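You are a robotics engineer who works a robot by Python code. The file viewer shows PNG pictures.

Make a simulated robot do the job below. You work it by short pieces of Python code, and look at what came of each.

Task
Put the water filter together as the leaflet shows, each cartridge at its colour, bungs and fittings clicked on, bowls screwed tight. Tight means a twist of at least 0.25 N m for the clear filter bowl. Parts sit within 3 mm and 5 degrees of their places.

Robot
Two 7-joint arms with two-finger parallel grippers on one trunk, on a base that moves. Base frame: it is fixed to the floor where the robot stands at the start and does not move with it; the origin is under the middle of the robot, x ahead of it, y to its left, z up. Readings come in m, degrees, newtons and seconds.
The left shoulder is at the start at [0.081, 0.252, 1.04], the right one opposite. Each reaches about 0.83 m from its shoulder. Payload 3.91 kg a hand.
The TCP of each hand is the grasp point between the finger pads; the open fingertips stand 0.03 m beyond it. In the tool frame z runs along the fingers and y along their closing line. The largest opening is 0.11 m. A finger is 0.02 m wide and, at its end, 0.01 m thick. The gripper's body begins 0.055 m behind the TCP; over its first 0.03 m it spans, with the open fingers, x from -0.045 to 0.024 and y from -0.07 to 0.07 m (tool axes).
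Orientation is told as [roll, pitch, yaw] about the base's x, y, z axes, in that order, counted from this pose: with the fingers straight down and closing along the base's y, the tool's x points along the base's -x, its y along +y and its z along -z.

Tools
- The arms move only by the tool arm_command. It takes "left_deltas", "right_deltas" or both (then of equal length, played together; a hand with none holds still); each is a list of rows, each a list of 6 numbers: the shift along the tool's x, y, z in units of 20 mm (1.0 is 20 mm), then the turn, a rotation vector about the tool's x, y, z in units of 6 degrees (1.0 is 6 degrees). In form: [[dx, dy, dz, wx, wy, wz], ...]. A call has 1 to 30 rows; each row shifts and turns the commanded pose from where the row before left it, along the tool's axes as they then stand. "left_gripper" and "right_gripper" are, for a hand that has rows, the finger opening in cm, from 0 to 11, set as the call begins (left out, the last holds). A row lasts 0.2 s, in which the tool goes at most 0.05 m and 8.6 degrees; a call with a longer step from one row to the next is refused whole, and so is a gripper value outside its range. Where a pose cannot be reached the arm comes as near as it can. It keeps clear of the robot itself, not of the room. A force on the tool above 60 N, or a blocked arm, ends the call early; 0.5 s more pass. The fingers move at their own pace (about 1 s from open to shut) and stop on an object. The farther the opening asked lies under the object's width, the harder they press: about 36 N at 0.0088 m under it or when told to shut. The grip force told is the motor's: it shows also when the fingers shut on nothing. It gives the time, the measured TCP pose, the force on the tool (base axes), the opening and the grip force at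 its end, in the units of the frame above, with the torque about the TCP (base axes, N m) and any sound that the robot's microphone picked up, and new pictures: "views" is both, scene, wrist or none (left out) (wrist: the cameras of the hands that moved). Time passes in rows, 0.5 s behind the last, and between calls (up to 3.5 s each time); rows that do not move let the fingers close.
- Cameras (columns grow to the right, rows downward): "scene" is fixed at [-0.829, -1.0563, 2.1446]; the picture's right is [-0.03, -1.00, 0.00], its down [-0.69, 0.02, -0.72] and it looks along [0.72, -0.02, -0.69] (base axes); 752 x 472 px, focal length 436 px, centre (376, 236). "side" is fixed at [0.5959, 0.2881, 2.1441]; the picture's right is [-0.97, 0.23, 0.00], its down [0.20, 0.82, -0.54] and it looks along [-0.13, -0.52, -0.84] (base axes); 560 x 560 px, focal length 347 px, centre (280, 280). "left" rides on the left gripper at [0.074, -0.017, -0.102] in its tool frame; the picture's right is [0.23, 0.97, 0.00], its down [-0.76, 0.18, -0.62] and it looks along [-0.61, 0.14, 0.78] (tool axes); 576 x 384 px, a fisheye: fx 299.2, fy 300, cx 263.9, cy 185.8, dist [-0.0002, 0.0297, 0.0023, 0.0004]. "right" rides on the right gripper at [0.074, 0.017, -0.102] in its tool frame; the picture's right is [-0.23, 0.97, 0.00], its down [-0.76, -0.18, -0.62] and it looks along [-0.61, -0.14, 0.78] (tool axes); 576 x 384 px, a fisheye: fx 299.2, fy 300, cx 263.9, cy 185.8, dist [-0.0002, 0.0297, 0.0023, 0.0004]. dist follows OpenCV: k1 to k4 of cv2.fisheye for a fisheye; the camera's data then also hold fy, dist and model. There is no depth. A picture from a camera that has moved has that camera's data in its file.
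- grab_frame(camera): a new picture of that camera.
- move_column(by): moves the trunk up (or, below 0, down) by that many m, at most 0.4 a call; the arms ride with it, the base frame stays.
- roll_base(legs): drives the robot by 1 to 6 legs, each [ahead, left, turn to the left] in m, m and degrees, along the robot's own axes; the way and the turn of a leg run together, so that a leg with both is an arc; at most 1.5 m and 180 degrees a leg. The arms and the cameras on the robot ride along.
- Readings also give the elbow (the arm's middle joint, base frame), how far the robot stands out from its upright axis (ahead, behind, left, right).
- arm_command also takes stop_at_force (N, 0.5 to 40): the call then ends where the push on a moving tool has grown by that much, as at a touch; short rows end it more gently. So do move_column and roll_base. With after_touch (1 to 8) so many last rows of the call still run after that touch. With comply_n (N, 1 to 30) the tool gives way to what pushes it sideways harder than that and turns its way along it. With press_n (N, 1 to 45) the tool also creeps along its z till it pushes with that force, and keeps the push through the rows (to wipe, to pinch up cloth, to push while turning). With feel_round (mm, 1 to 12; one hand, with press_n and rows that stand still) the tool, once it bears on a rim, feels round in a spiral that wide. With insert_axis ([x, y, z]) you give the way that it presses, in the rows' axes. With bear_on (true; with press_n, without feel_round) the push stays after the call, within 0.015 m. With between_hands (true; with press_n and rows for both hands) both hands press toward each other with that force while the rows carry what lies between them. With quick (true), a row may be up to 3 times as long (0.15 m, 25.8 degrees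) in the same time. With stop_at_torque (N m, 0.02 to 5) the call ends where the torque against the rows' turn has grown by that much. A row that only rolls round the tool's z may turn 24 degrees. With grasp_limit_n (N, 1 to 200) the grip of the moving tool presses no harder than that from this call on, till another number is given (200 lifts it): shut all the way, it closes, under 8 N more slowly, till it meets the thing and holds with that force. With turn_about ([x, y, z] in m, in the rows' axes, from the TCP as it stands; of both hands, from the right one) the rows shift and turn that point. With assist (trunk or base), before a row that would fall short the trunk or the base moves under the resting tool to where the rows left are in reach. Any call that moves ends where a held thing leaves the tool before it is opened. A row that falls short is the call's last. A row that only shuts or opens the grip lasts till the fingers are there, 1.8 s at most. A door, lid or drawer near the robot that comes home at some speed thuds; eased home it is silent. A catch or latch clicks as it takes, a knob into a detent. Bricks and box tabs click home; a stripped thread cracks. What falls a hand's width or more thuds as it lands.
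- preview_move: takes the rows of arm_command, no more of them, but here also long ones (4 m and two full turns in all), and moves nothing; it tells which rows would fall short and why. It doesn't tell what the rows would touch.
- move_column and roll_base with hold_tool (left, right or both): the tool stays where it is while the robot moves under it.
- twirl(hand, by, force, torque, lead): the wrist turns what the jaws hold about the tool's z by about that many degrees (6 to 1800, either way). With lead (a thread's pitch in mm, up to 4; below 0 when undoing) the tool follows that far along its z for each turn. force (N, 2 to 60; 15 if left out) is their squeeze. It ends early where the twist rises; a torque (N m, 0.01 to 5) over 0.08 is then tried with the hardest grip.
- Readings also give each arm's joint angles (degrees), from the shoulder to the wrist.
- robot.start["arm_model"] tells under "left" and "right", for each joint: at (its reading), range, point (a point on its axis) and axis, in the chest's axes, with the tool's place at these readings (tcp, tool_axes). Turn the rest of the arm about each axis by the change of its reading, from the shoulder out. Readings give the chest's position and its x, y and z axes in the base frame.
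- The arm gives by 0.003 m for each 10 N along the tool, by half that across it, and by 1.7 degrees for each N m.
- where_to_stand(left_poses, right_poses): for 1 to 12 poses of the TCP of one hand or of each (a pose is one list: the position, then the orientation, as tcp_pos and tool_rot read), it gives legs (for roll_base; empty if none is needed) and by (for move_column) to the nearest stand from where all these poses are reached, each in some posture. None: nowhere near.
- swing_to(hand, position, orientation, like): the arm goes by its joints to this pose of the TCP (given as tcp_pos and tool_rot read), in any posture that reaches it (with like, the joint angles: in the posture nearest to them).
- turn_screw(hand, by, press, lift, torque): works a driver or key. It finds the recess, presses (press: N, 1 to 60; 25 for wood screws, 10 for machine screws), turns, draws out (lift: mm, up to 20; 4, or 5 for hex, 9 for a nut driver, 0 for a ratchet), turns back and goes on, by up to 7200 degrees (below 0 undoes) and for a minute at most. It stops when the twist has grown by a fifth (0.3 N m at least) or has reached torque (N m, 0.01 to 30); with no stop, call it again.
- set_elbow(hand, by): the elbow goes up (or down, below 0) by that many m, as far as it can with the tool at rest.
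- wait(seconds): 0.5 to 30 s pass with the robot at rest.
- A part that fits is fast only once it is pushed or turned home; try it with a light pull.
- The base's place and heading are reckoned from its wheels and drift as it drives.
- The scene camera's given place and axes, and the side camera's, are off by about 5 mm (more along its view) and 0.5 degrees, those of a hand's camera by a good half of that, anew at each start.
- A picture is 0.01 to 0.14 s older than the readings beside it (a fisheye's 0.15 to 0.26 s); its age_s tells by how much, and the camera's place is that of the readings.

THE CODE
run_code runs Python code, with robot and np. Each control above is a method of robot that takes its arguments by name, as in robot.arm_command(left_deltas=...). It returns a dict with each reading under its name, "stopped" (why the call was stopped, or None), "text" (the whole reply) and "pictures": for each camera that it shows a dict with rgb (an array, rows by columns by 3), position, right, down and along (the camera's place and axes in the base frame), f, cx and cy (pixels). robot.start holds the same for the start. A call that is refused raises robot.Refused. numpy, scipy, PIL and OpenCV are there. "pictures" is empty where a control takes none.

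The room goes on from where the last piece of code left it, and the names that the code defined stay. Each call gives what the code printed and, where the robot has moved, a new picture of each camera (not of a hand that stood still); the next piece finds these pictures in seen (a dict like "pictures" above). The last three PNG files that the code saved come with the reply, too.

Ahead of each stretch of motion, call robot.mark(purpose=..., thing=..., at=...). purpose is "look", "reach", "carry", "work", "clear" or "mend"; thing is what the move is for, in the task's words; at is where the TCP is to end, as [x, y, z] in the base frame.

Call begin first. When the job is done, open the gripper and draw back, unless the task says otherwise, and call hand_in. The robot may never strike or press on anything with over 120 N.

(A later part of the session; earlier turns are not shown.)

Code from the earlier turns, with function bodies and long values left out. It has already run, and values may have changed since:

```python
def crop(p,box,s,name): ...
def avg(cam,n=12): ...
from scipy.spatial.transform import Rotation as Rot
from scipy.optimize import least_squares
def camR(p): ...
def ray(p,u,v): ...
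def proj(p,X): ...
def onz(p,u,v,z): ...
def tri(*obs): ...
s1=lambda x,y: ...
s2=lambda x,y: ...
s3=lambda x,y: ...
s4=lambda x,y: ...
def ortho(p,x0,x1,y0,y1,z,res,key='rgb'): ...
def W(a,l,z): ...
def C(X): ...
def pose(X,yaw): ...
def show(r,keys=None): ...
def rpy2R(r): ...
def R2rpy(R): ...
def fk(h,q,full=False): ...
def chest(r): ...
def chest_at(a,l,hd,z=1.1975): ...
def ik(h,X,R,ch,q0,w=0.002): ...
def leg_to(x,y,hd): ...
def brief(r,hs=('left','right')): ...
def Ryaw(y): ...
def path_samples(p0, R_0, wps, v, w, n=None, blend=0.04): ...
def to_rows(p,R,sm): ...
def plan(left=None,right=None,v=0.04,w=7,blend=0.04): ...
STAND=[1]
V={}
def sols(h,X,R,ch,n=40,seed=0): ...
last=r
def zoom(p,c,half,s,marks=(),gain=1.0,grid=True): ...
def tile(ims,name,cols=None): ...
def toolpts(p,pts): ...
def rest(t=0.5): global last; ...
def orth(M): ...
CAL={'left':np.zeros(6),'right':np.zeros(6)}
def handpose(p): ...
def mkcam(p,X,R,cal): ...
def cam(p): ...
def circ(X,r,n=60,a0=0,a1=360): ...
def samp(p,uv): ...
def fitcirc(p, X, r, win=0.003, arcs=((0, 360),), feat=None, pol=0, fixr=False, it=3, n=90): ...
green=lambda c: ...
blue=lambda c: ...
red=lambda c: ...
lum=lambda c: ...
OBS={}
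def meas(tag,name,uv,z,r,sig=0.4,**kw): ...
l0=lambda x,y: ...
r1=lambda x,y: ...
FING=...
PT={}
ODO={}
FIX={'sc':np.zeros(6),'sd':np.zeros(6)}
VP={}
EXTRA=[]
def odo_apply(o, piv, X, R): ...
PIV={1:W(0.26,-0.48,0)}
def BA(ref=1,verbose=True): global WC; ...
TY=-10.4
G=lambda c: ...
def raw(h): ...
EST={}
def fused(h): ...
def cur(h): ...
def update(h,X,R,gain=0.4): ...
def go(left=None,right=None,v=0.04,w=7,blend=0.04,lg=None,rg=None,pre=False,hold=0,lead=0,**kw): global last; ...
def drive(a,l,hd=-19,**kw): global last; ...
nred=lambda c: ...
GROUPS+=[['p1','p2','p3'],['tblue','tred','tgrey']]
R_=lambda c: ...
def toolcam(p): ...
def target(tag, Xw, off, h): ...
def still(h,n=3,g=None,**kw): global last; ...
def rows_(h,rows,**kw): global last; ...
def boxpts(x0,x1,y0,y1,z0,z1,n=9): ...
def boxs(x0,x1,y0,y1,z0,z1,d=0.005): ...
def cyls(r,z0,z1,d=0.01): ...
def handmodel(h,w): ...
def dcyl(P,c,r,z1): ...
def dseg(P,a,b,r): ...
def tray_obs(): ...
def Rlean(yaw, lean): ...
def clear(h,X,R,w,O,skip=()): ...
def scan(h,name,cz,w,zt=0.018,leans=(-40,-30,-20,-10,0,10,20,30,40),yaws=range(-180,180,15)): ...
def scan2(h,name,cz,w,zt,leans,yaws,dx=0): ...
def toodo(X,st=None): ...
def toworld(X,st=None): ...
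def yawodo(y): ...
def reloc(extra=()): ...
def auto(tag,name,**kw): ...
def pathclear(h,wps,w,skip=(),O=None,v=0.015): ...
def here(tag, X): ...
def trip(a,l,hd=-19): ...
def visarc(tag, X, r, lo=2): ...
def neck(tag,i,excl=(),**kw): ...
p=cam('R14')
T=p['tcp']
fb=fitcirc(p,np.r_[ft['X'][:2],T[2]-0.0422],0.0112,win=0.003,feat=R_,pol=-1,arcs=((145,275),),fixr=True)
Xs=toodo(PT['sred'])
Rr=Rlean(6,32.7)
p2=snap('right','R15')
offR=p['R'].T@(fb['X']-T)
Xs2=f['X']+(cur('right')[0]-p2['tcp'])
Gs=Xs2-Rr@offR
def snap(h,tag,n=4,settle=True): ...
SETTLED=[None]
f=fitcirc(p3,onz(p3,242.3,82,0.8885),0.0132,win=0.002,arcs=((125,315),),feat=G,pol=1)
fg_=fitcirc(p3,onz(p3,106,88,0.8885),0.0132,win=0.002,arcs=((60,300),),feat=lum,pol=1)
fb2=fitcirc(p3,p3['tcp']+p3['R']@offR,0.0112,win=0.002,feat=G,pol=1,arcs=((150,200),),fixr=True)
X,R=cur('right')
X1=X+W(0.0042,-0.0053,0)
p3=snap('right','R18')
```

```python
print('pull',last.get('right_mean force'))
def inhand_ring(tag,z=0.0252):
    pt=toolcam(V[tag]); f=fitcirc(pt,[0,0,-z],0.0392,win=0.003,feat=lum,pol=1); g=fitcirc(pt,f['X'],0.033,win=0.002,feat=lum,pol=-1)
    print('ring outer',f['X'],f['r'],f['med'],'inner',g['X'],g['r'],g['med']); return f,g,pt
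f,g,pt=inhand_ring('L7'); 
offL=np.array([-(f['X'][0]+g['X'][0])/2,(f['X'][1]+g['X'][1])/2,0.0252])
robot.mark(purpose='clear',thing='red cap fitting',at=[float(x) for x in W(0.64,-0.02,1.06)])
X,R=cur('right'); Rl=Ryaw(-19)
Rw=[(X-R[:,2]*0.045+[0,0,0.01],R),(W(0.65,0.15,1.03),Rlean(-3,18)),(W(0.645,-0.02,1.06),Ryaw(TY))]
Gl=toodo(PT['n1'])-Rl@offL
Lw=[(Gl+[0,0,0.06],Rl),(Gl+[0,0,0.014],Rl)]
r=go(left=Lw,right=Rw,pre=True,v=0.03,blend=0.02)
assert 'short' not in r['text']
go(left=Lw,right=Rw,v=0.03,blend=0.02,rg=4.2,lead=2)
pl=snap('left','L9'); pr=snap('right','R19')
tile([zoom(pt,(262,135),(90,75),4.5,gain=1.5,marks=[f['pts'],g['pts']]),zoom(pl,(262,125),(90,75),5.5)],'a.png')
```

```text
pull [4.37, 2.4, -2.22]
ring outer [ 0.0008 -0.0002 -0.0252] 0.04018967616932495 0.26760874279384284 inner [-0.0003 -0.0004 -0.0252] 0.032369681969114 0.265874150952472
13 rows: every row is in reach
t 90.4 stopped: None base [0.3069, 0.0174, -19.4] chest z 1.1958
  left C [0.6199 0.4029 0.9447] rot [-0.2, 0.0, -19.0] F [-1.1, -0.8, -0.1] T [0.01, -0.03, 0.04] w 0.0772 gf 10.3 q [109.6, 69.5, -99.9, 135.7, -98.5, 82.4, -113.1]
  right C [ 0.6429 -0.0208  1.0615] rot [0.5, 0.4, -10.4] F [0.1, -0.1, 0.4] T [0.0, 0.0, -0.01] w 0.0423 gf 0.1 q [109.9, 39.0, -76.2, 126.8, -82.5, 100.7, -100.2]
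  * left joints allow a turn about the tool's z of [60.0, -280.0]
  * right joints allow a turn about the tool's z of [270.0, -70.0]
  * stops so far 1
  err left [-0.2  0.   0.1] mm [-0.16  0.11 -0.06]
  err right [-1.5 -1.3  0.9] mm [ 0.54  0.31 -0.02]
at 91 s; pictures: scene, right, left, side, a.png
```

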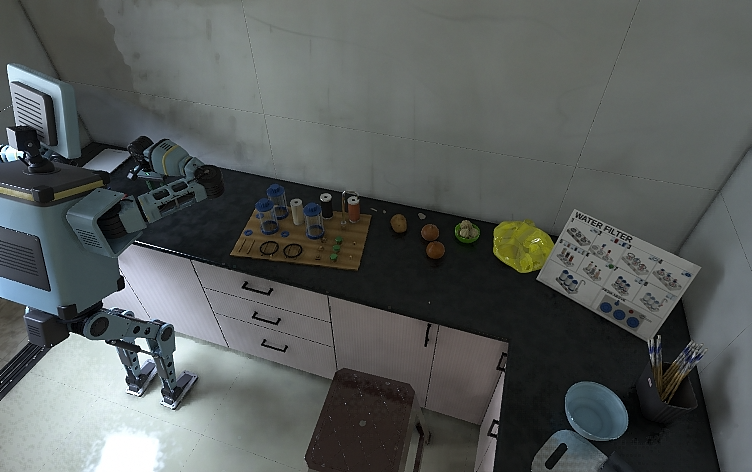

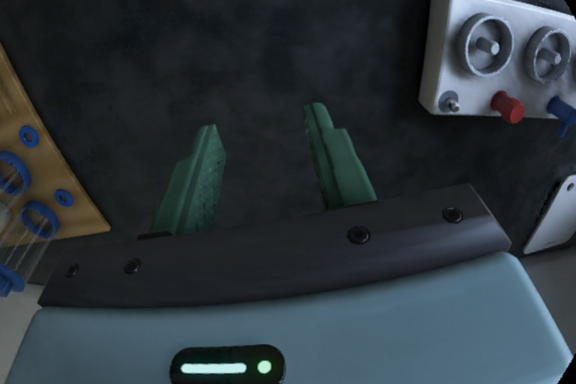

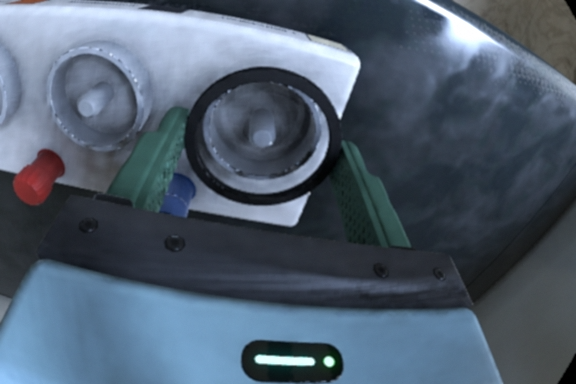

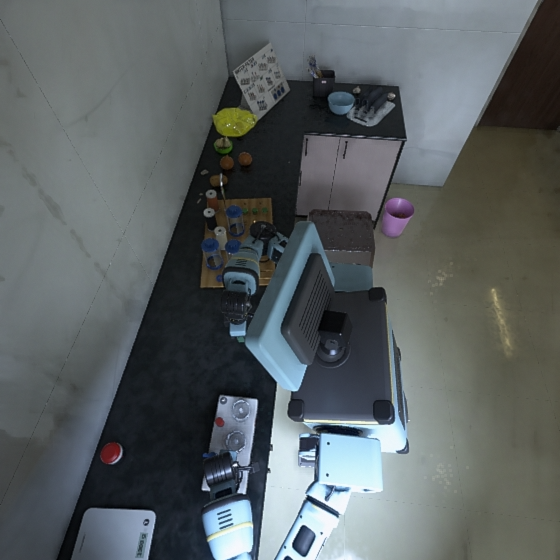

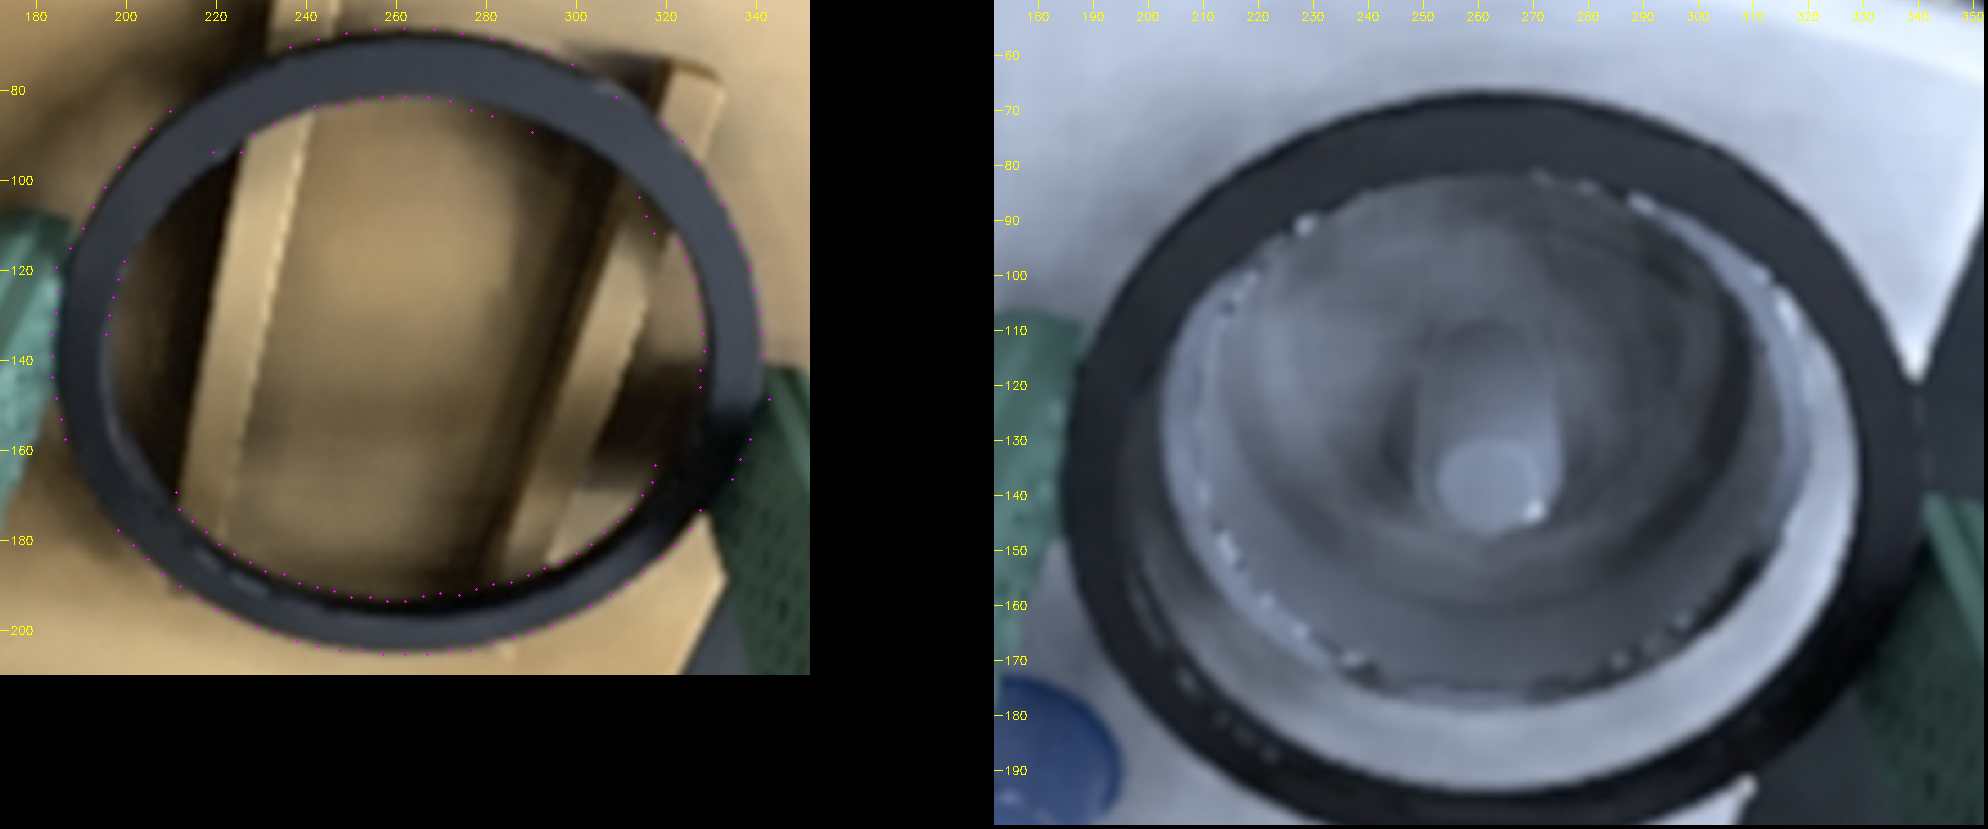

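```python
import inspect
fo=fitcirc(pl,toodo(PT['n1']),0.0318,win=0.002,feat=lum,pol=0,arcs=((-110,110),)); print('neck outer',C(fo['X']),fo['r'],fo['med'])
print('post',C(onz(pl,261.8,138.3,0.9124)),'ring',C(pl['tcp']+pl['R']@offL))
OBS['L9','n1']=(*fo['uv'],0.6); OBS['L9','p1']=(261.8,138.3,0.6)
ims=[zoom(pl,(262,125),(90,75),2.2,marks=[fo['pts']],grid=False),neck('L9',2,excl=[(10,100)]),neck('R19',3),neck('R19',2),auto('R19','sgrey',arcs=((100,350),)),auto('R19','g1',win=0.003),auto('R19','g2',win=0.003)]
OBS['R17','sred']=(*fitcirc(cam('R17'),onz(cam('R17'),242.3,82,0.8885),0.0135,win=0.002,arcs=((125,315),),feat=G,pol=1)['uv'],0.6); OBS['R17','sgrey']=(*fg_['uv'],0.6)
ims+=[auto('R18','sgrey',arcs=((70,300),),win=0.003)]
tile([zoom(V['R17'],(275,50),(270,50),3.4),zoom(V['R18'],(275,75),(270,75),3.4)],'b.png',1)
tile(ims,'a.png',4)
```

```text
neck outer [0.6216 0.4021 0.9054] 0.03207304673118435 0.12437931284232234
post [0.6216 0.4023 0.9124] ring [0.6207 0.4022 0.92  ]
L9 n2 C [0.621  0.3036 0.9054] r 0.0286 med 0.12 n 101
R19 n3 C [0.6214 0.2061 0.9054] r 0.0286 med 0.22 n 144
R19 n2 C [0.6217 0.3048 0.9054] r 0.0286 med 0.39 n 129
R19 sgrey C [0.6896 0.1774 0.8889] r 0.0133 med 0.17 n 62
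R19 g1 C [ 0.6973 -0.352   0.8592] r 0.0183 med 0.86 n 90
R19 g2 C [ 0.8097 -0.3472  0.8592] r 0.0184 med 0.63 n 90
R18 sgrey C [0.6926 0.1771 0.8889] r 0.0138 med 0.08 n 57
at 91 s; pictures: b.png, a.png
```

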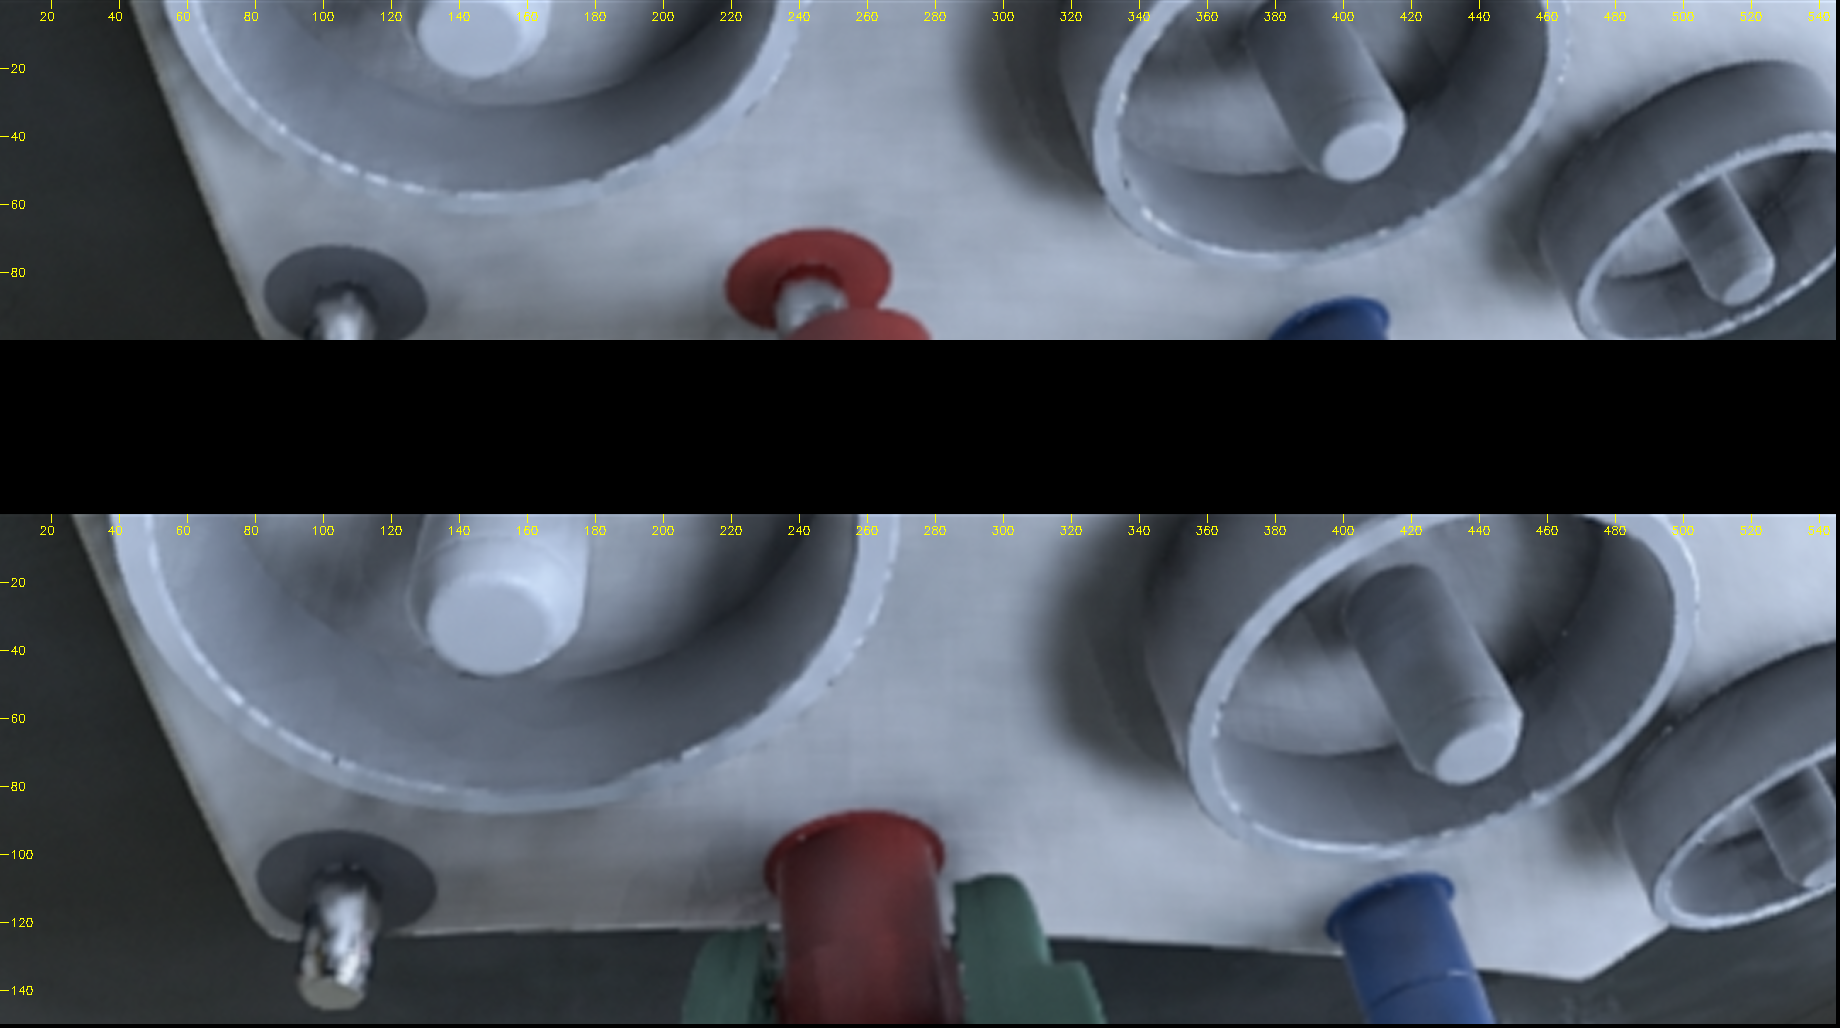

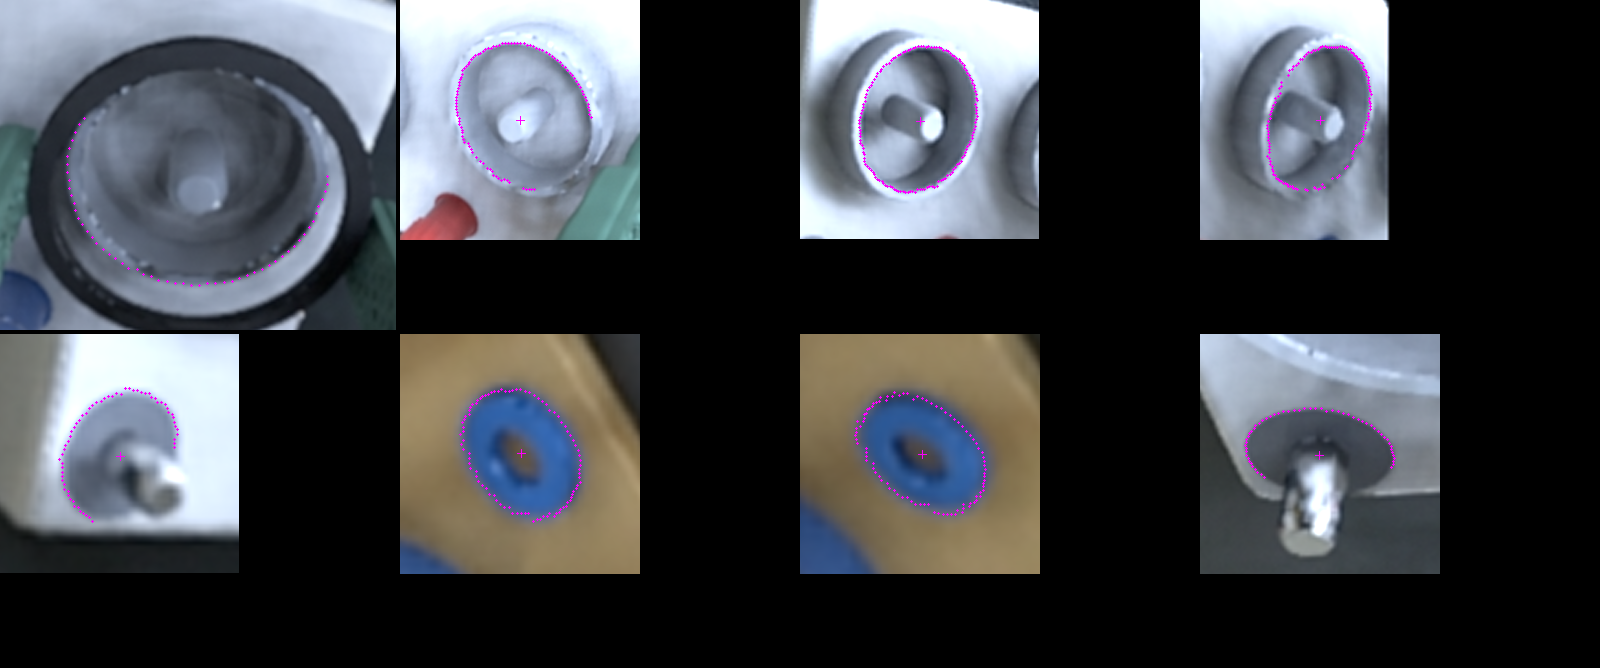

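```python
OBS['R17','p3']=(144.5,10.5,1.0); OBS['R17','p2']=(404.5,44,0.7); OBS['R17','p1']=(517.5,83.3,0.7); OBS['R18','p3']=(149.5,33.5,0.8); OBS['R18','p2']=(438.3,70.3,0.7)
for t in('R10','L4'): V[t]['stand']=3
def BA(ref=1,verbose=True,skipviews=()):
    OB={k:v for k,v in OBS.items() if k[0] not in skipviews}
    names=sorted({n for _,n in OB}); views=sorted({t for t,_ in OB if 'hand' in V[t]}); stands=sorted({V[t]['stand'] for t in views}-{ref})
    idx={};x0=[]
    def add(k,v): idx[k]=slice(len(x0),len(x0)+len(v)); x0.extend(v)
    for h in CAL: add(h,CAL[h])
    for t in FIX: add(t,FIX[t])
    add('fg',[0,0]); add('o0',[0,0.005,0])
    for s in stands: add(('o',s),ODO.get(s,[0,0,0]))
    for t in views: add(('v',t),VP.get(t,np.zeros(6)))
    for n in names:
        if n not in PT:
            ob=[(cam(t),*o[:2]) for (t,m),o in OB.items() if m==n]; PT[n]=tri(*ob)[0] if len(ob)>1 else onz(*ob[0],0.89)
        add(('p',n),PT[n])
    HP={t:handpose(V[t]) for t in views}; by={}
    for (t,n),o in OB.items(): by.setdefault(t,[]).append((n,o))
    lite={t:{k:V[t][k] for k in('f','cx','cy','fy','dist','model','hand') if k in V[t]} for t in list(by)+['R0','L0']}
    cache={}
    def camt(t,x):
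        if t in FIX: key=np.r_[x[idx[t]],x[idx['o0']]].tobytes()
        else: st=V[t]['stand']; key=np.r_[x[idx['v',t]],x[idx[V[t]['hand']]],x[idx['o',st]] if st!=ref else []].tobytes()
        c=cache.setdefault(t,{})
        if key in c: return c[key]
        if len(c)>40: c.clear()
        p=V[t]
        if t in FIX:
            q=dict(lite[t]); d=x[idx[t]]; X,R=odo_apply(x[idx['o0']],PIV[1],p['position']+d[:3],(Rot.from_rotvec(d[3:]).as_matrix()@camR(p)).T); q['position']=X; q['right'],q['down'],q['along']=R.T
        else:
            d=x[idx['v',t]]; X,R=HP[t]; X=X+d[:3]; R=Rot.from_rotvec(d[3:]).as_matrix()@R
            if st!=ref: X,R=odo_apply(x[idx['o',st]],PIV[st],X,R)
            q=mkcam(lite[t],X,R,x[idx[p['hand']]])
        c[key]=q; return q
    def f(x,det=False):
        res=[]; D={}
        for t,L in by.items():
            o=np.array([a for _,a in L]); e=np.atleast_2d(proj(camt(t,x),[x[idx['p',n]] for n,_ in L]))-o[:,:2]; res.append((e/o[:,2:]).ravel())
            if det: D.update({(t,n):ee for (n,_),ee in zip(L,e)})
        fg=x[idx['fg']]
        for h,L in FING.items():
            L=np.array(L); q=mkcam(lite['R0' if h=='right' else 'L0'],np.zeros(3),np.eye(3),x[idx[h]])
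            e=proj(q,np.c_[L[:,1]*(0.01+fg[0]),L[:,2]*L[:,0]/2,np.full(len(L),0.03+fg[1])])-L[:,3:]; res.append(e.ravel()/0.7)
            res.append(x[idx[h]]/np.r_[0.003,0.003,0.003,[0.006]*3])
        res.append(fg/0.0007); res.append(x[idx['o0']]/[0.015,0.015,0.01])
        for t in FIX: res.append(x[idx[t]]/np.r_[[0.006]*3,[0.009]*3])
        for s in stands: res.append(x[idx['o',s]]/[0.04,0.04,0.04])
        for t in views: res.append(x[idx['v',t]]/(np.r_[[0.0006]*3,[0.0013]*3] if V[t].get('settled') else np.r_[[0.0018]*3,[0.002]*3]))
        for g in GROUPS:
            z=np.array([x[idx['p',n]][2] for n in g if n in names])
            if len(z)>1: res.append((z-z.mean())/0.0002)
        for fn in EXTRA: res.append(np.atleast_1d(fn(lambda n:x[idx['p',n]])))
        return D if det else np.concatenate(res)
    s=least_squares(f,np.array(x0,float),loss='soft_l1',x_scale=0.001,max_nfev=12); x=s.x
    for h in CAL: CAL[h]=x[idx[h]].copy()
    for t in FIX: FIX[t]=x[idx[t]].copy()
    for st in stands: ODO[st]=x[idx['o',st]].copy()
    for t in views: VP[t]=x[idx['v',t]].copy()
    for n in names: PT[n]=x[idx['p',n]].copy()
    global WC; WC={t:{**V[t],**camt(t,x),'cal':True} for t in by}
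    D=f(x,True); sd_=np.sqrt(np.diag(np.linalg.inv(s.jac.T@s.jac)))
    for h in CAL: print(h,'shift mm',(CAL[h][:3]*1000).round(1),'rot deg',np.degrees(CAL[h][3:]).round(2),'sd',(sd_[idx[h]][:3]*1000).round(1))
    print('fg',x[idx['fg']],'ODO',ODO.get(STAND[0]),'cost',round(s.cost),'n',len(s.fun),'big:',{k:v.round(1) for k,v in D.items() if np.abs(v).max()>2.5*OB[k][2]})
    for n in (names if verbose is True else verbose or []): print(n,C(PT[n]),(sd_[idx['p',n]]*1000).round(1))
for t in('L8','L7','R8','R13'): V[t]['settled']=True
BA(verbose=['sgrey','n1','n2','n3','p1','r2','r3','g1','b1','trayFL','cream','bowl1'])
print({t:(v[:3]*1000).round(1).tolist() for t,v in VP.items()})
N=here('L9',PT['n1']); print('neck',C(N),'ring',C(cur('left')[0]+cur('left')[1]@offL))
```

```text
left shift mm [ 0.4  0.2 -2. ] rot deg [ 0.1  -0.17 -0.11] sd [0.5 0.5 1. ]
right shift mm [-5.7 -0.7  0.9] rot deg [ 0.18 -0.1  -0.05] sd [0.5 0.3 0.9]
fg [-0.0002 -0.0008] ODO [ 0.0013  0.0103 -0.0111] cost 58 n 626 big: {}
sgrey [0.6875 0.1834 0.8911] [3.1 2.3 1. ]
n1 [0.6221 0.4087 0.9074] [4.1 2.4 1. ]
n2 [0.6208 0.3108 0.9074] [3.7 2.3 1. ]
n3 [0.6196 0.2127 0.9073] [3.3 2.3 1. ]
p1 [0.6219 0.4087 0.9146] [4.1 2.4 1. ]
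r2 [ 0.6288 -0.478   0.8661] [1.3 1.2 1.4]
r3 [ 0.6432 -0.5768  0.8662] [1.2 1.1 1.4]
g1 [ 0.6902 -0.3452  0.8604] [1.6 1.3 1.4]
b1 [ 0.6502 -0.751   0.8807] [1.2 1.1 1.6]
trayFL [ 0.5536 -0.3376  0.8552] [1.6 1.5 2. ]
cream [ 0.8209 -0.5222  0.9671] [1.8 1.4 2. ]
bowl1 [ 0.7427 -0.4224  1.0152] [2.1 1.5 2.4]
{'L0': [-0.3, 0.5, 0.1], 'L1': [-0.5, 0.1, -0.7], 'R1': [1.2, 0.8, 0.3], 'R2': [-1.4, -0.4, 0.7], 'L2': [-0.5, -0.3, 0.7], 'R3': [1.0, -1.3, 0.4], 'R5': [-0.4, -0.4, -0.0], 'R6': [-0.1, -0.5, 0.6], 'R7': [0.6, 0.2, 1.8], 'R9': [0.4, 1.2, 0.6], 'L4': [0.3, 1.6, -0.9], 'L5': [1.0, -0.4, 2.5], 'R10': [1.4, 1.2, -1.4], 'R11': [-1.4, -0.6, 0.1], 'L6': [-0.7, -0.3, 1.4], 'R12': [-0.6, -1.1, -1.7], 'L8': [0.2, -0.1, 0.1], 'L9': [0.2, 0.1, 0.2], 'R17': [-0.1, -0.7, -0.6], 'R18': [-0.2, 0.1, -0.4], 'R19': [0.0, 0.4, 0.1]}
neck [0.6209 0.4024 0.9067] ring [0.6207 0.4025 0.9195]
at 91 s; pictures: none, as the robot has not moved
```

```python
X,R=cur('left'); X1=X+W(0.0005,-0.0001,0); X1[2]=0.917
robot.mark(purpose='carry',thing='O-ring',at=[float(x) for x in X1])
go(left=[(X1,Ryaw(-19))],v=0.004,stop_at_force=4)
pl=snap('left','L10'); brief(last,['left'])
tile([zoom(pl,(262,135),(100,80),6)],'a.png')
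```

```text
t 93.2 stopped: stopped in row 9 (left hand): the force on the tool changed by as much as was asked; the commanded pose now lies on the row's line, as far along as the tool got base [0.3069, 0.0173, -19.4] chest z 1.1945
  left C [0.6218 0.4022 0.9217] rot [-0.2, 0.0, -19.0] F [-0.6, 0.5, 0.4] T [0.03, 0.0, 0.0] w 0.0772 gf 10.0 q [109.2, 68.7, -103.7, 134.8, -101.7, 79.4, -112.7]
  * left joints allow a turn about the tool's z of [60.0, -280.0]
  * stops so far 1
  * stopped in row 9 (left hand) the force on the tool changed by as much as was asked; the commanded pose now lies on the row's line, as far along as the tool got
  err left [ 0.3 -0.7  4.6] mm [-0.13  0.01  0.01]
t 93.7 stopped: None base [0.3069, 0.0173, -19.4] chest z 1.1945
  left C [0.6219 0.4022 0.9217] rot [-0.2, 0.0, -19.0] F [0.1, -0.1, 0.6] T [-0.01, -0.04, 0.01] w 0.0772 gf 10.4 q [109.2, 68.7, -103.7, 134.7, -101.7, 79.4, -112.7]
  * left_mean force [0.13, -0.03, 0.83]
  * right_mean force [-0.13, -0.23, -0.02]
  * stops so far 1
at 94 s; pictures: scene, left, side, a.png
```

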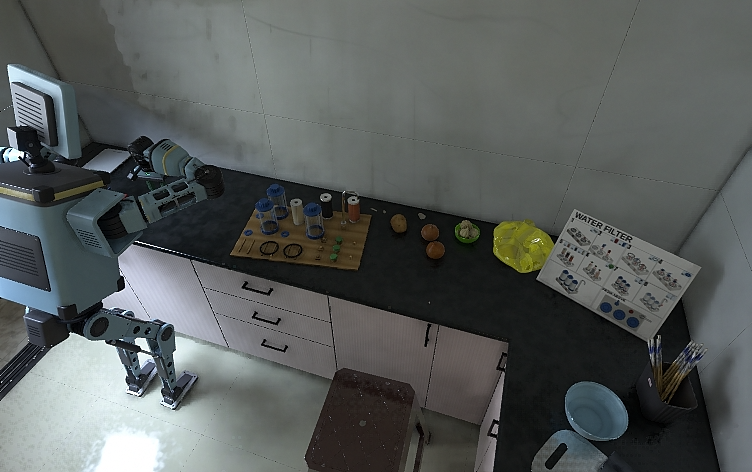

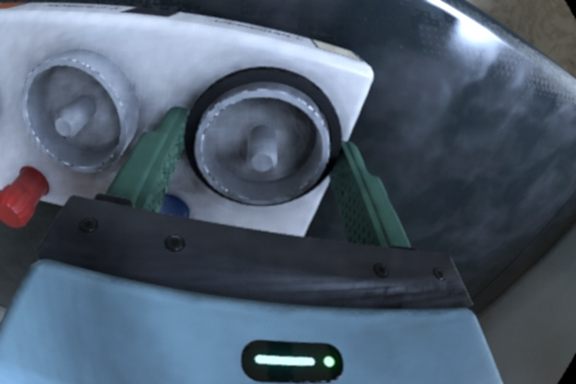

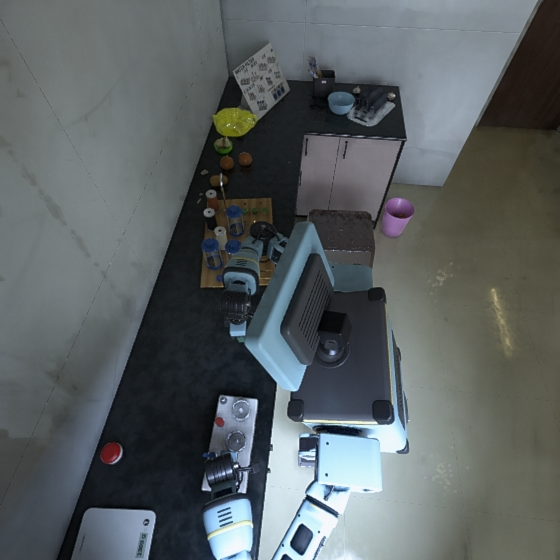

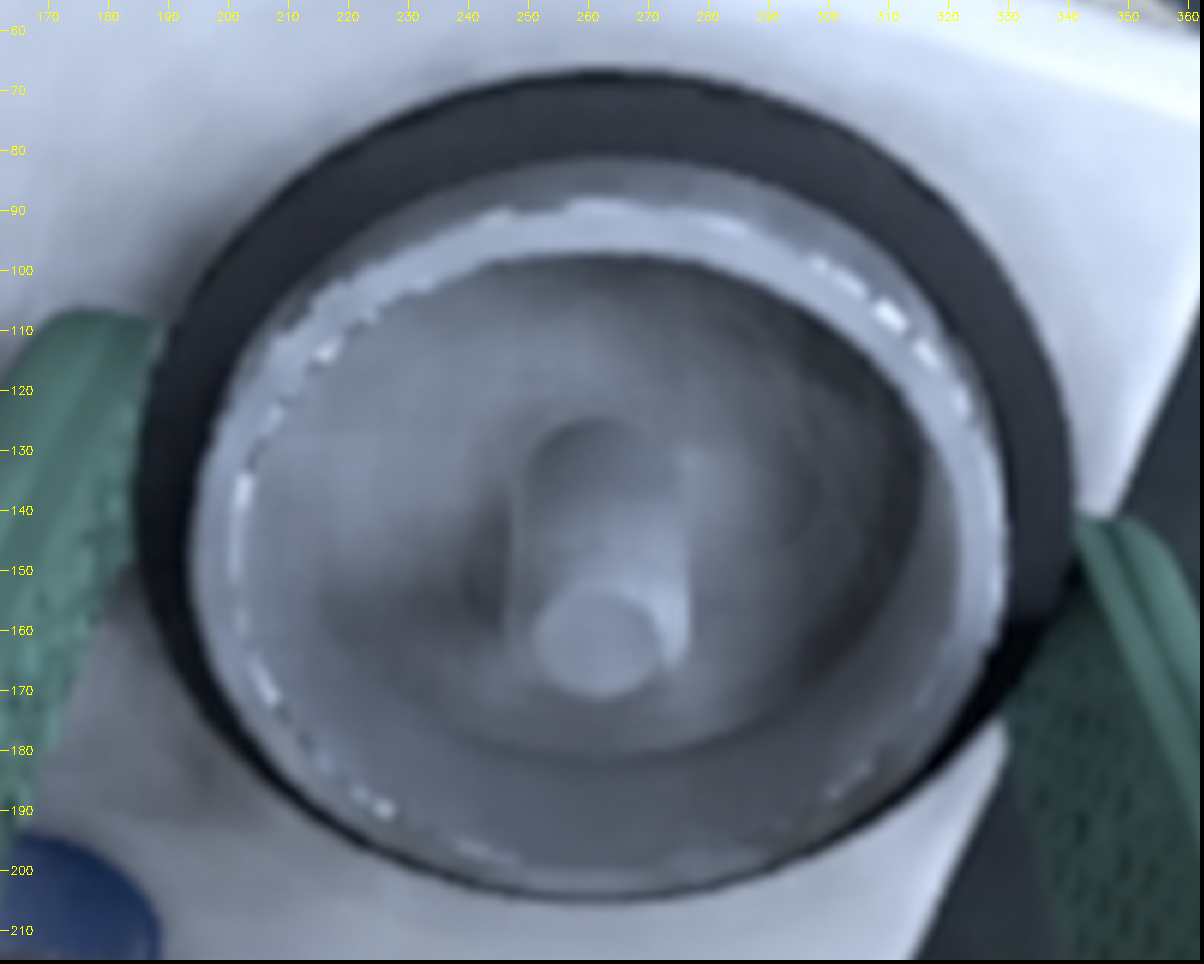

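```python
robot.mark(purpose='clear',thing='O-ring',at=[float(x) for x in W(0.63,0.37,1.03)])
X,R=cur('left')
go(left=[(X+[0,0,0.05],R),(W(0.63,0.37,1.03),Ryaw(-14))],lg=9.0,lead=2,v=0.03,blend=0.02)
pl=snap('left','L11')
def trip(a,l,hd=-19):
    drive(a,l,hd); rest(1.0); SETTLED[0]=last['time_s']; EST.clear()
X=toodo(PT['n1']); tile([zoom(pl,proj(pl,X),(110,60),7,marks=[proj(pl,circ(np.r_[X[:2],0.895],0.039))])],'a.png')
robot.mark(purpose='reach',thing='O-rings',at=[float(x) for x in W(0.643,-0.577,0.891)])
trip(0.275,-0.45)
pr=snap('right','R20'); pl=snap('left','L12')
```

```text
t 96.0 stopped: None base [0.3069, 0.0173, -19.4] chest z 1.197
  left C [0.6297 0.37   1.0291] rot [0.2, -0.2, -14.1] F [-0.1, -0.8, -0.2] T [0.02, 0.04, 0.03] w 0.0902 gf 0.0 q [120.7, 62.7, -93.9, 134.9, -83.9, 90.4, -103.0]
  * left joints allow a turn about the tool's z of [70.0, -270.0]
  * stops so far 1
  err left [-0.1 -0.  -0.8] mm [ 0.18 -0.2  -0.13]
leg [-0.008 -0.566  0.4  ]
t 102.1 stopped: None base [0.1171, -0.5095, -18.5] chest z 1.1951
  left C [ 0.6196 -0.188   1.0287] rot [0.3, -0.2, -13.6] F [0.9, 0.4, 0.4] T [0.02, -0.01, -0.02] w 0.0902 gf 0.2 q [120.6, 62.8, -93.9, 135.0, -83.9, 90.4, -102.9]
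  right C [ 0.6365 -0.5765  1.0606] rot [0.4, 0.4, -9.9] F [-0.4, -0.8, -0.3] T [0.0, 0.01, 0.02] w 0.0423 gf 0.0 q [109.8, 39.0, -76.3, 126.9, -82.7, 100.6, -100.2]
  * stops so far 1
at 103 s; pictures: scene, right, left, side, a.png
```

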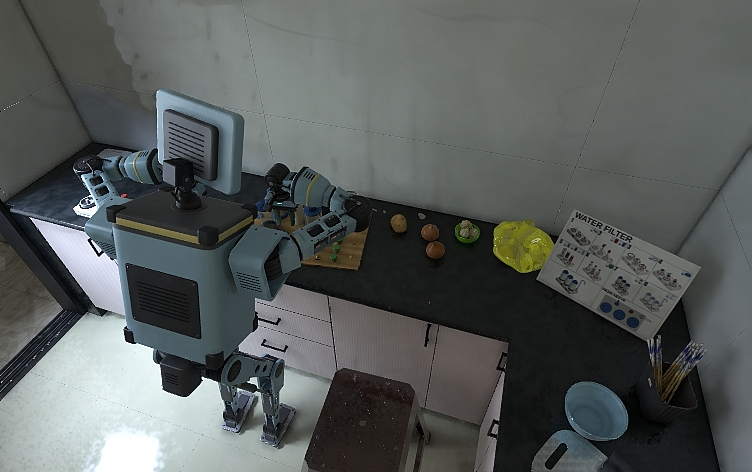

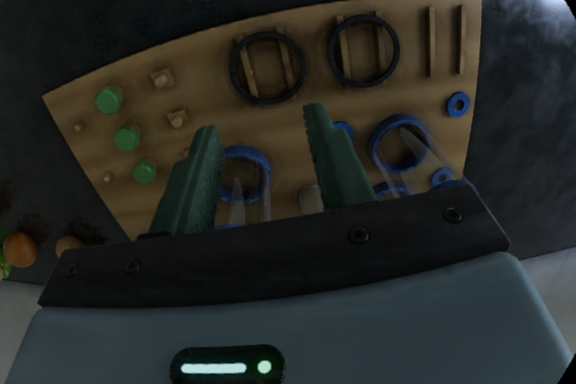

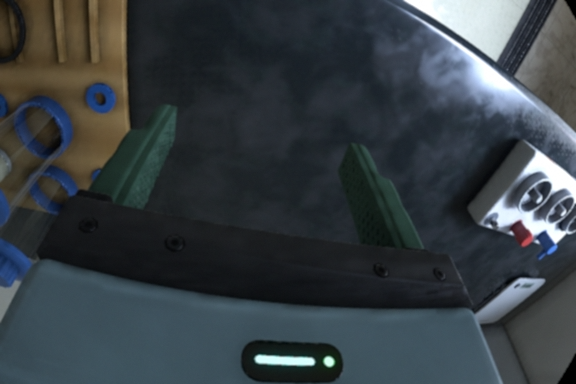

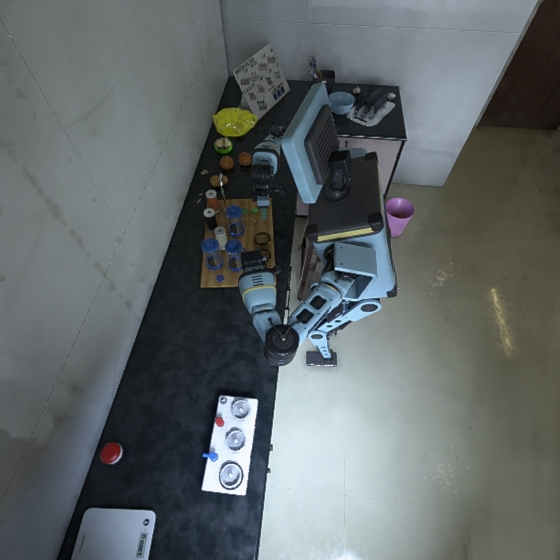

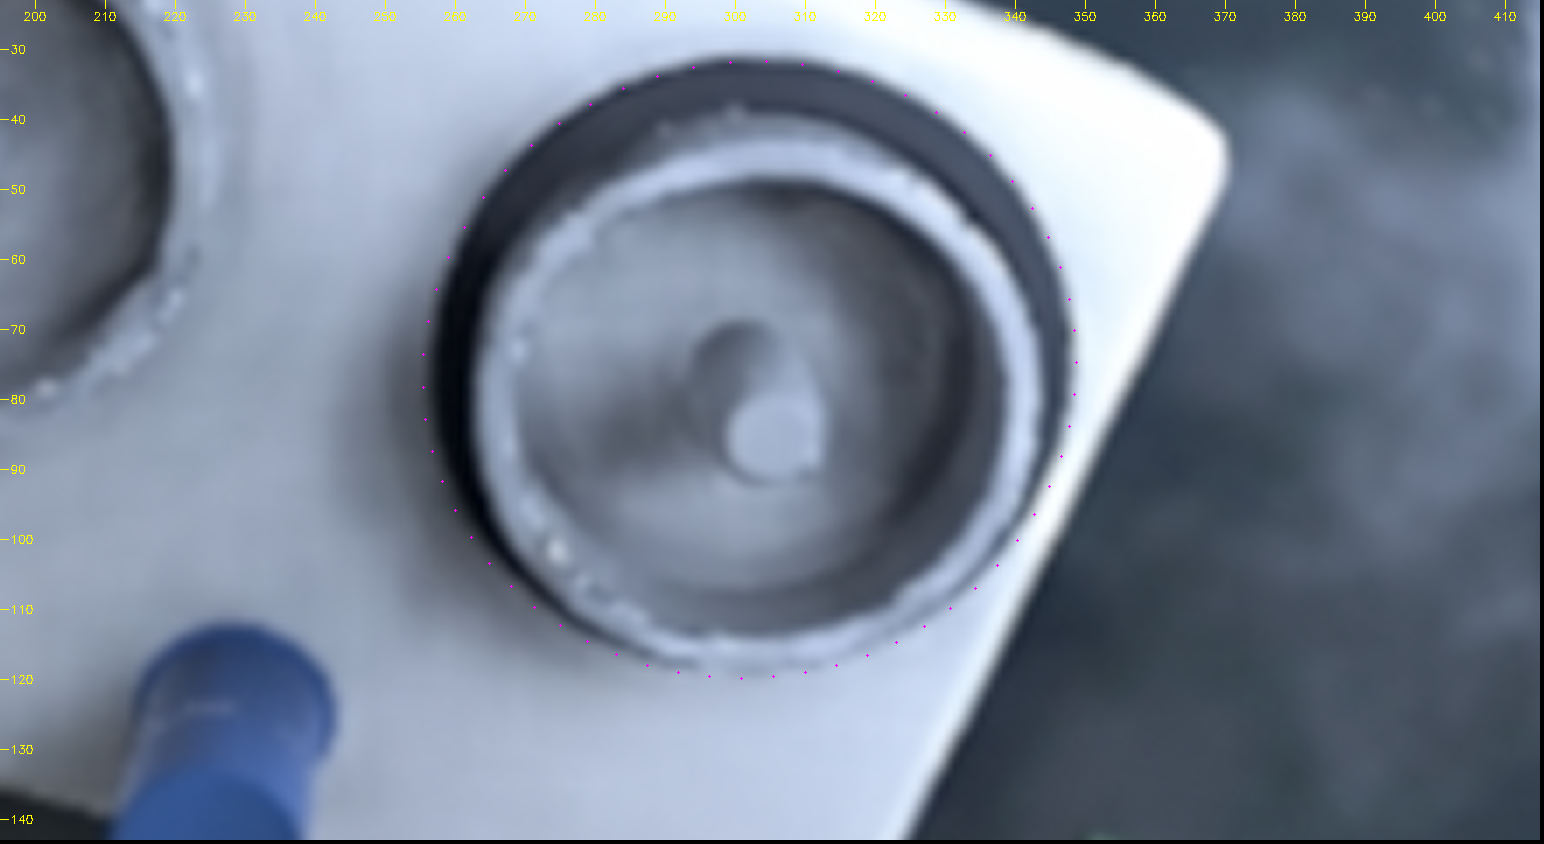

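```python
ims=[neck('L11',1),neck('L11',2)]; OBS['L11','p1']=(304.8,86.2,0.6)
reloc([('R20','r3',267,66),('R20','r2',363,50),('R20','b1',108,100),('R20','g1',458,104),('L12','g1',100,97)])
ims+=[auto('R20',n) for n in('r3','r2','b1','b2','x1','x2','g1')]+[auto('L12','g1')]
OBS['R20','trayFR']=(41.7,96.5,0.8)
tile(ims,'a.png',5)
BA(verbose=['r2','r3','g1','b1'])
Xg=here('R20',PT['r3']); print(C(Xg)); Xg[2]=0.8905; Rg=Ryaw(yawodo(TY))
print(pathclear('right',[(Xg+[0,0,0.05],Rg),(Xg,Rg)],0.088,skip=('r3',)))
```

```text
L11 n1 C [0.6209 0.4017 0.9074] r 0.0281 med 0.17 n 133
L11 n2 C [0.6209 0.3044 0.9074] r 0.0282 med 0.25 n 144
ODO 5 [-0.0061  0.0029 -0.0111] res [('R20', 'r3', [0.1, 0.9]), ('R20', 'r2', [0.4, 0.1]), ('R20', 'b1', [-1.2, -0.2]), ('R20', 'g1', [-0.2, -1.0]), ('L12', 'g1', [0.4, 0.3])]
R20 r3 C [ 0.6535 -0.5737  0.8662] r 0.0395 med 0.24 n 88
R20 r2 C [ 0.6376 -0.4742  0.8661] r 0.0397 med 0.21 n 84
R20 b1 C [ 0.6626 -0.7486  0.8807] r 0.0142 med 0.36 n 90
R20 b2 C [ 0.7114 -0.7409  0.8808] r 0.0140 med 0.36 n 90
R20 x1 C [ 0.6526 -0.6848  0.8723] r 0.0053 med 0.30 n 88
R20 x2 C [ 0.7    -0.6766  0.8723] r 0.0072 med 0.30 n 67
R20 g1 C [ 0.6976 -0.34    0.8604] r 0.0172 med 0.25 n 90
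L12 g1 C [ 0.6966 -0.342   0.8604] r 0.0176 med 0.46 n 90
left shift mm [ 0.4  0.1 -2.1] rot deg [ 0.13 -0.2  -0.11] sd [0.5 0.4 1.1]
right shift mm [-5.8 -0.8  0.9] rot deg [ 0.16 -0.1  -0.04] sd [0.5 0.3 1. ]
fg [-0.0002 -0.0009] ODO [-0.0067  0.0044 -0.0133] cost 63 n 671 big: {}
r2 [ 0.6288 -0.4778  0.8667] [1.3 1.1 1.3]
r3 [ 0.6433 -0.5768  0.8668] [1.2 1.1 1.3]
g1 [ 0.6902 -0.3451  0.861 ] [1.5 1.2 1.3]
b1 [ 0.6502 -0.7511  0.8813] [1.2 1.  1.4]
[ 0.653  -0.5737  0.8673]
((0.006, 'r2'), (0.006, 'r2'))
at 103 s; pictures: a.png
```

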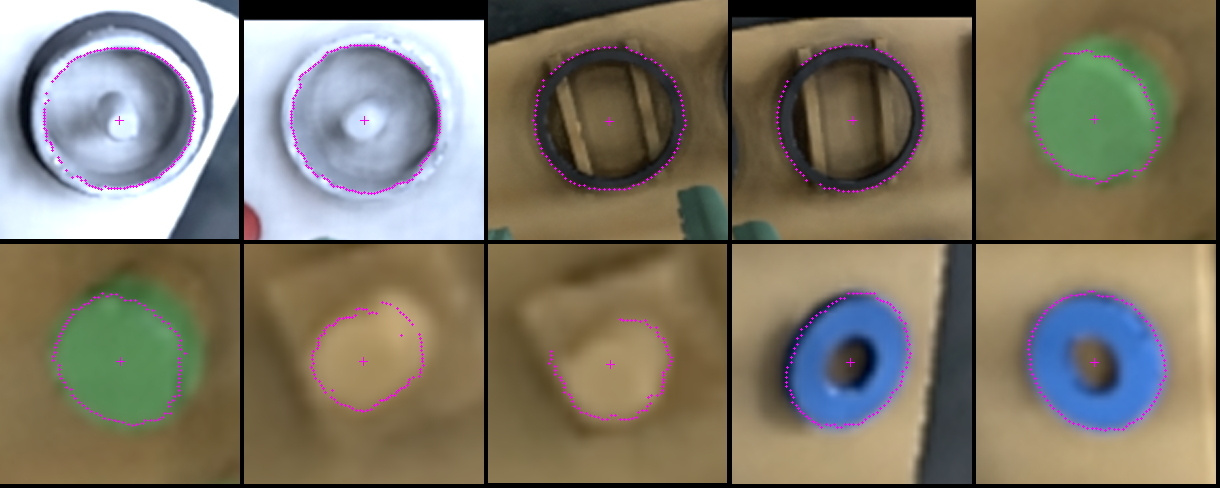

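```python
del OBS['R20','x2']
Xg[2]=0.891
go(right=[(Xg+[0,0,0.05],Rg),(Xg+[0,0,0.02],Rg)],v=0.03,rg=8.8,blend=0.02)
go(right=[(Xg,Rg)],v=0.01,stop_at_force=4)
snap('right','R21')
f,g,pt=inhand_ring('R21',0.024)
tile([zoom(pt,(262,135),(110,80),6,gain=2,marks=[f['pts'],g['pts']])],'a.png')
```

```text
t 104.8 stopped: None base [0.117, -0.5097, -18.5] chest z 1.1961
  right C [ 0.6527 -0.5742  0.9098] rot [-0.2, -0.1, -9.8] F [0.7, 0.3, -0.5] T [-0.01, 0.0, -0.02] w 0.0876 gf 0.1 q [94.1, 38.5, -87.9, 122.4, -105.9, 90.1, -105.0]
  * right joints allow a turn about the tool's z of [280.0, -70.0]
  * stops so far 1
  err right [-0.4 -0.3 -0.5] mm [-0.19 -0.09 -0.19]
t 106.1 stopped: None base [0.117, -0.5097, -18.5] chest z 1.1965
  right C [ 0.653  -0.5733  0.8894] rot [-0.2, -0.1, -9.9] F [0.1, 0.1, -0.1] T [-0.01, 0.01, -0.01] w 0.0876 gf 0.1 q [93.1, 38.3, -90.3, 121.3, -108.2, 87.8, -105.2]
  * right joints allow a turn about the tool's z of [290.0, -70.0]
  * stops so far 1
  err right [-0.6 -0.1 -1. ] mm [-0.18 -0.09 -0.24]
ring outer [ 0.0008 -0.0002 -0.024 ] 0.04003728467057283 0.16916866055311647 inner [-0.0006  0.0003 -0.024 ] 0.03243363406967561 0.27475928841855235
at 107 s; pictures: scene, right, side, a.png
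```

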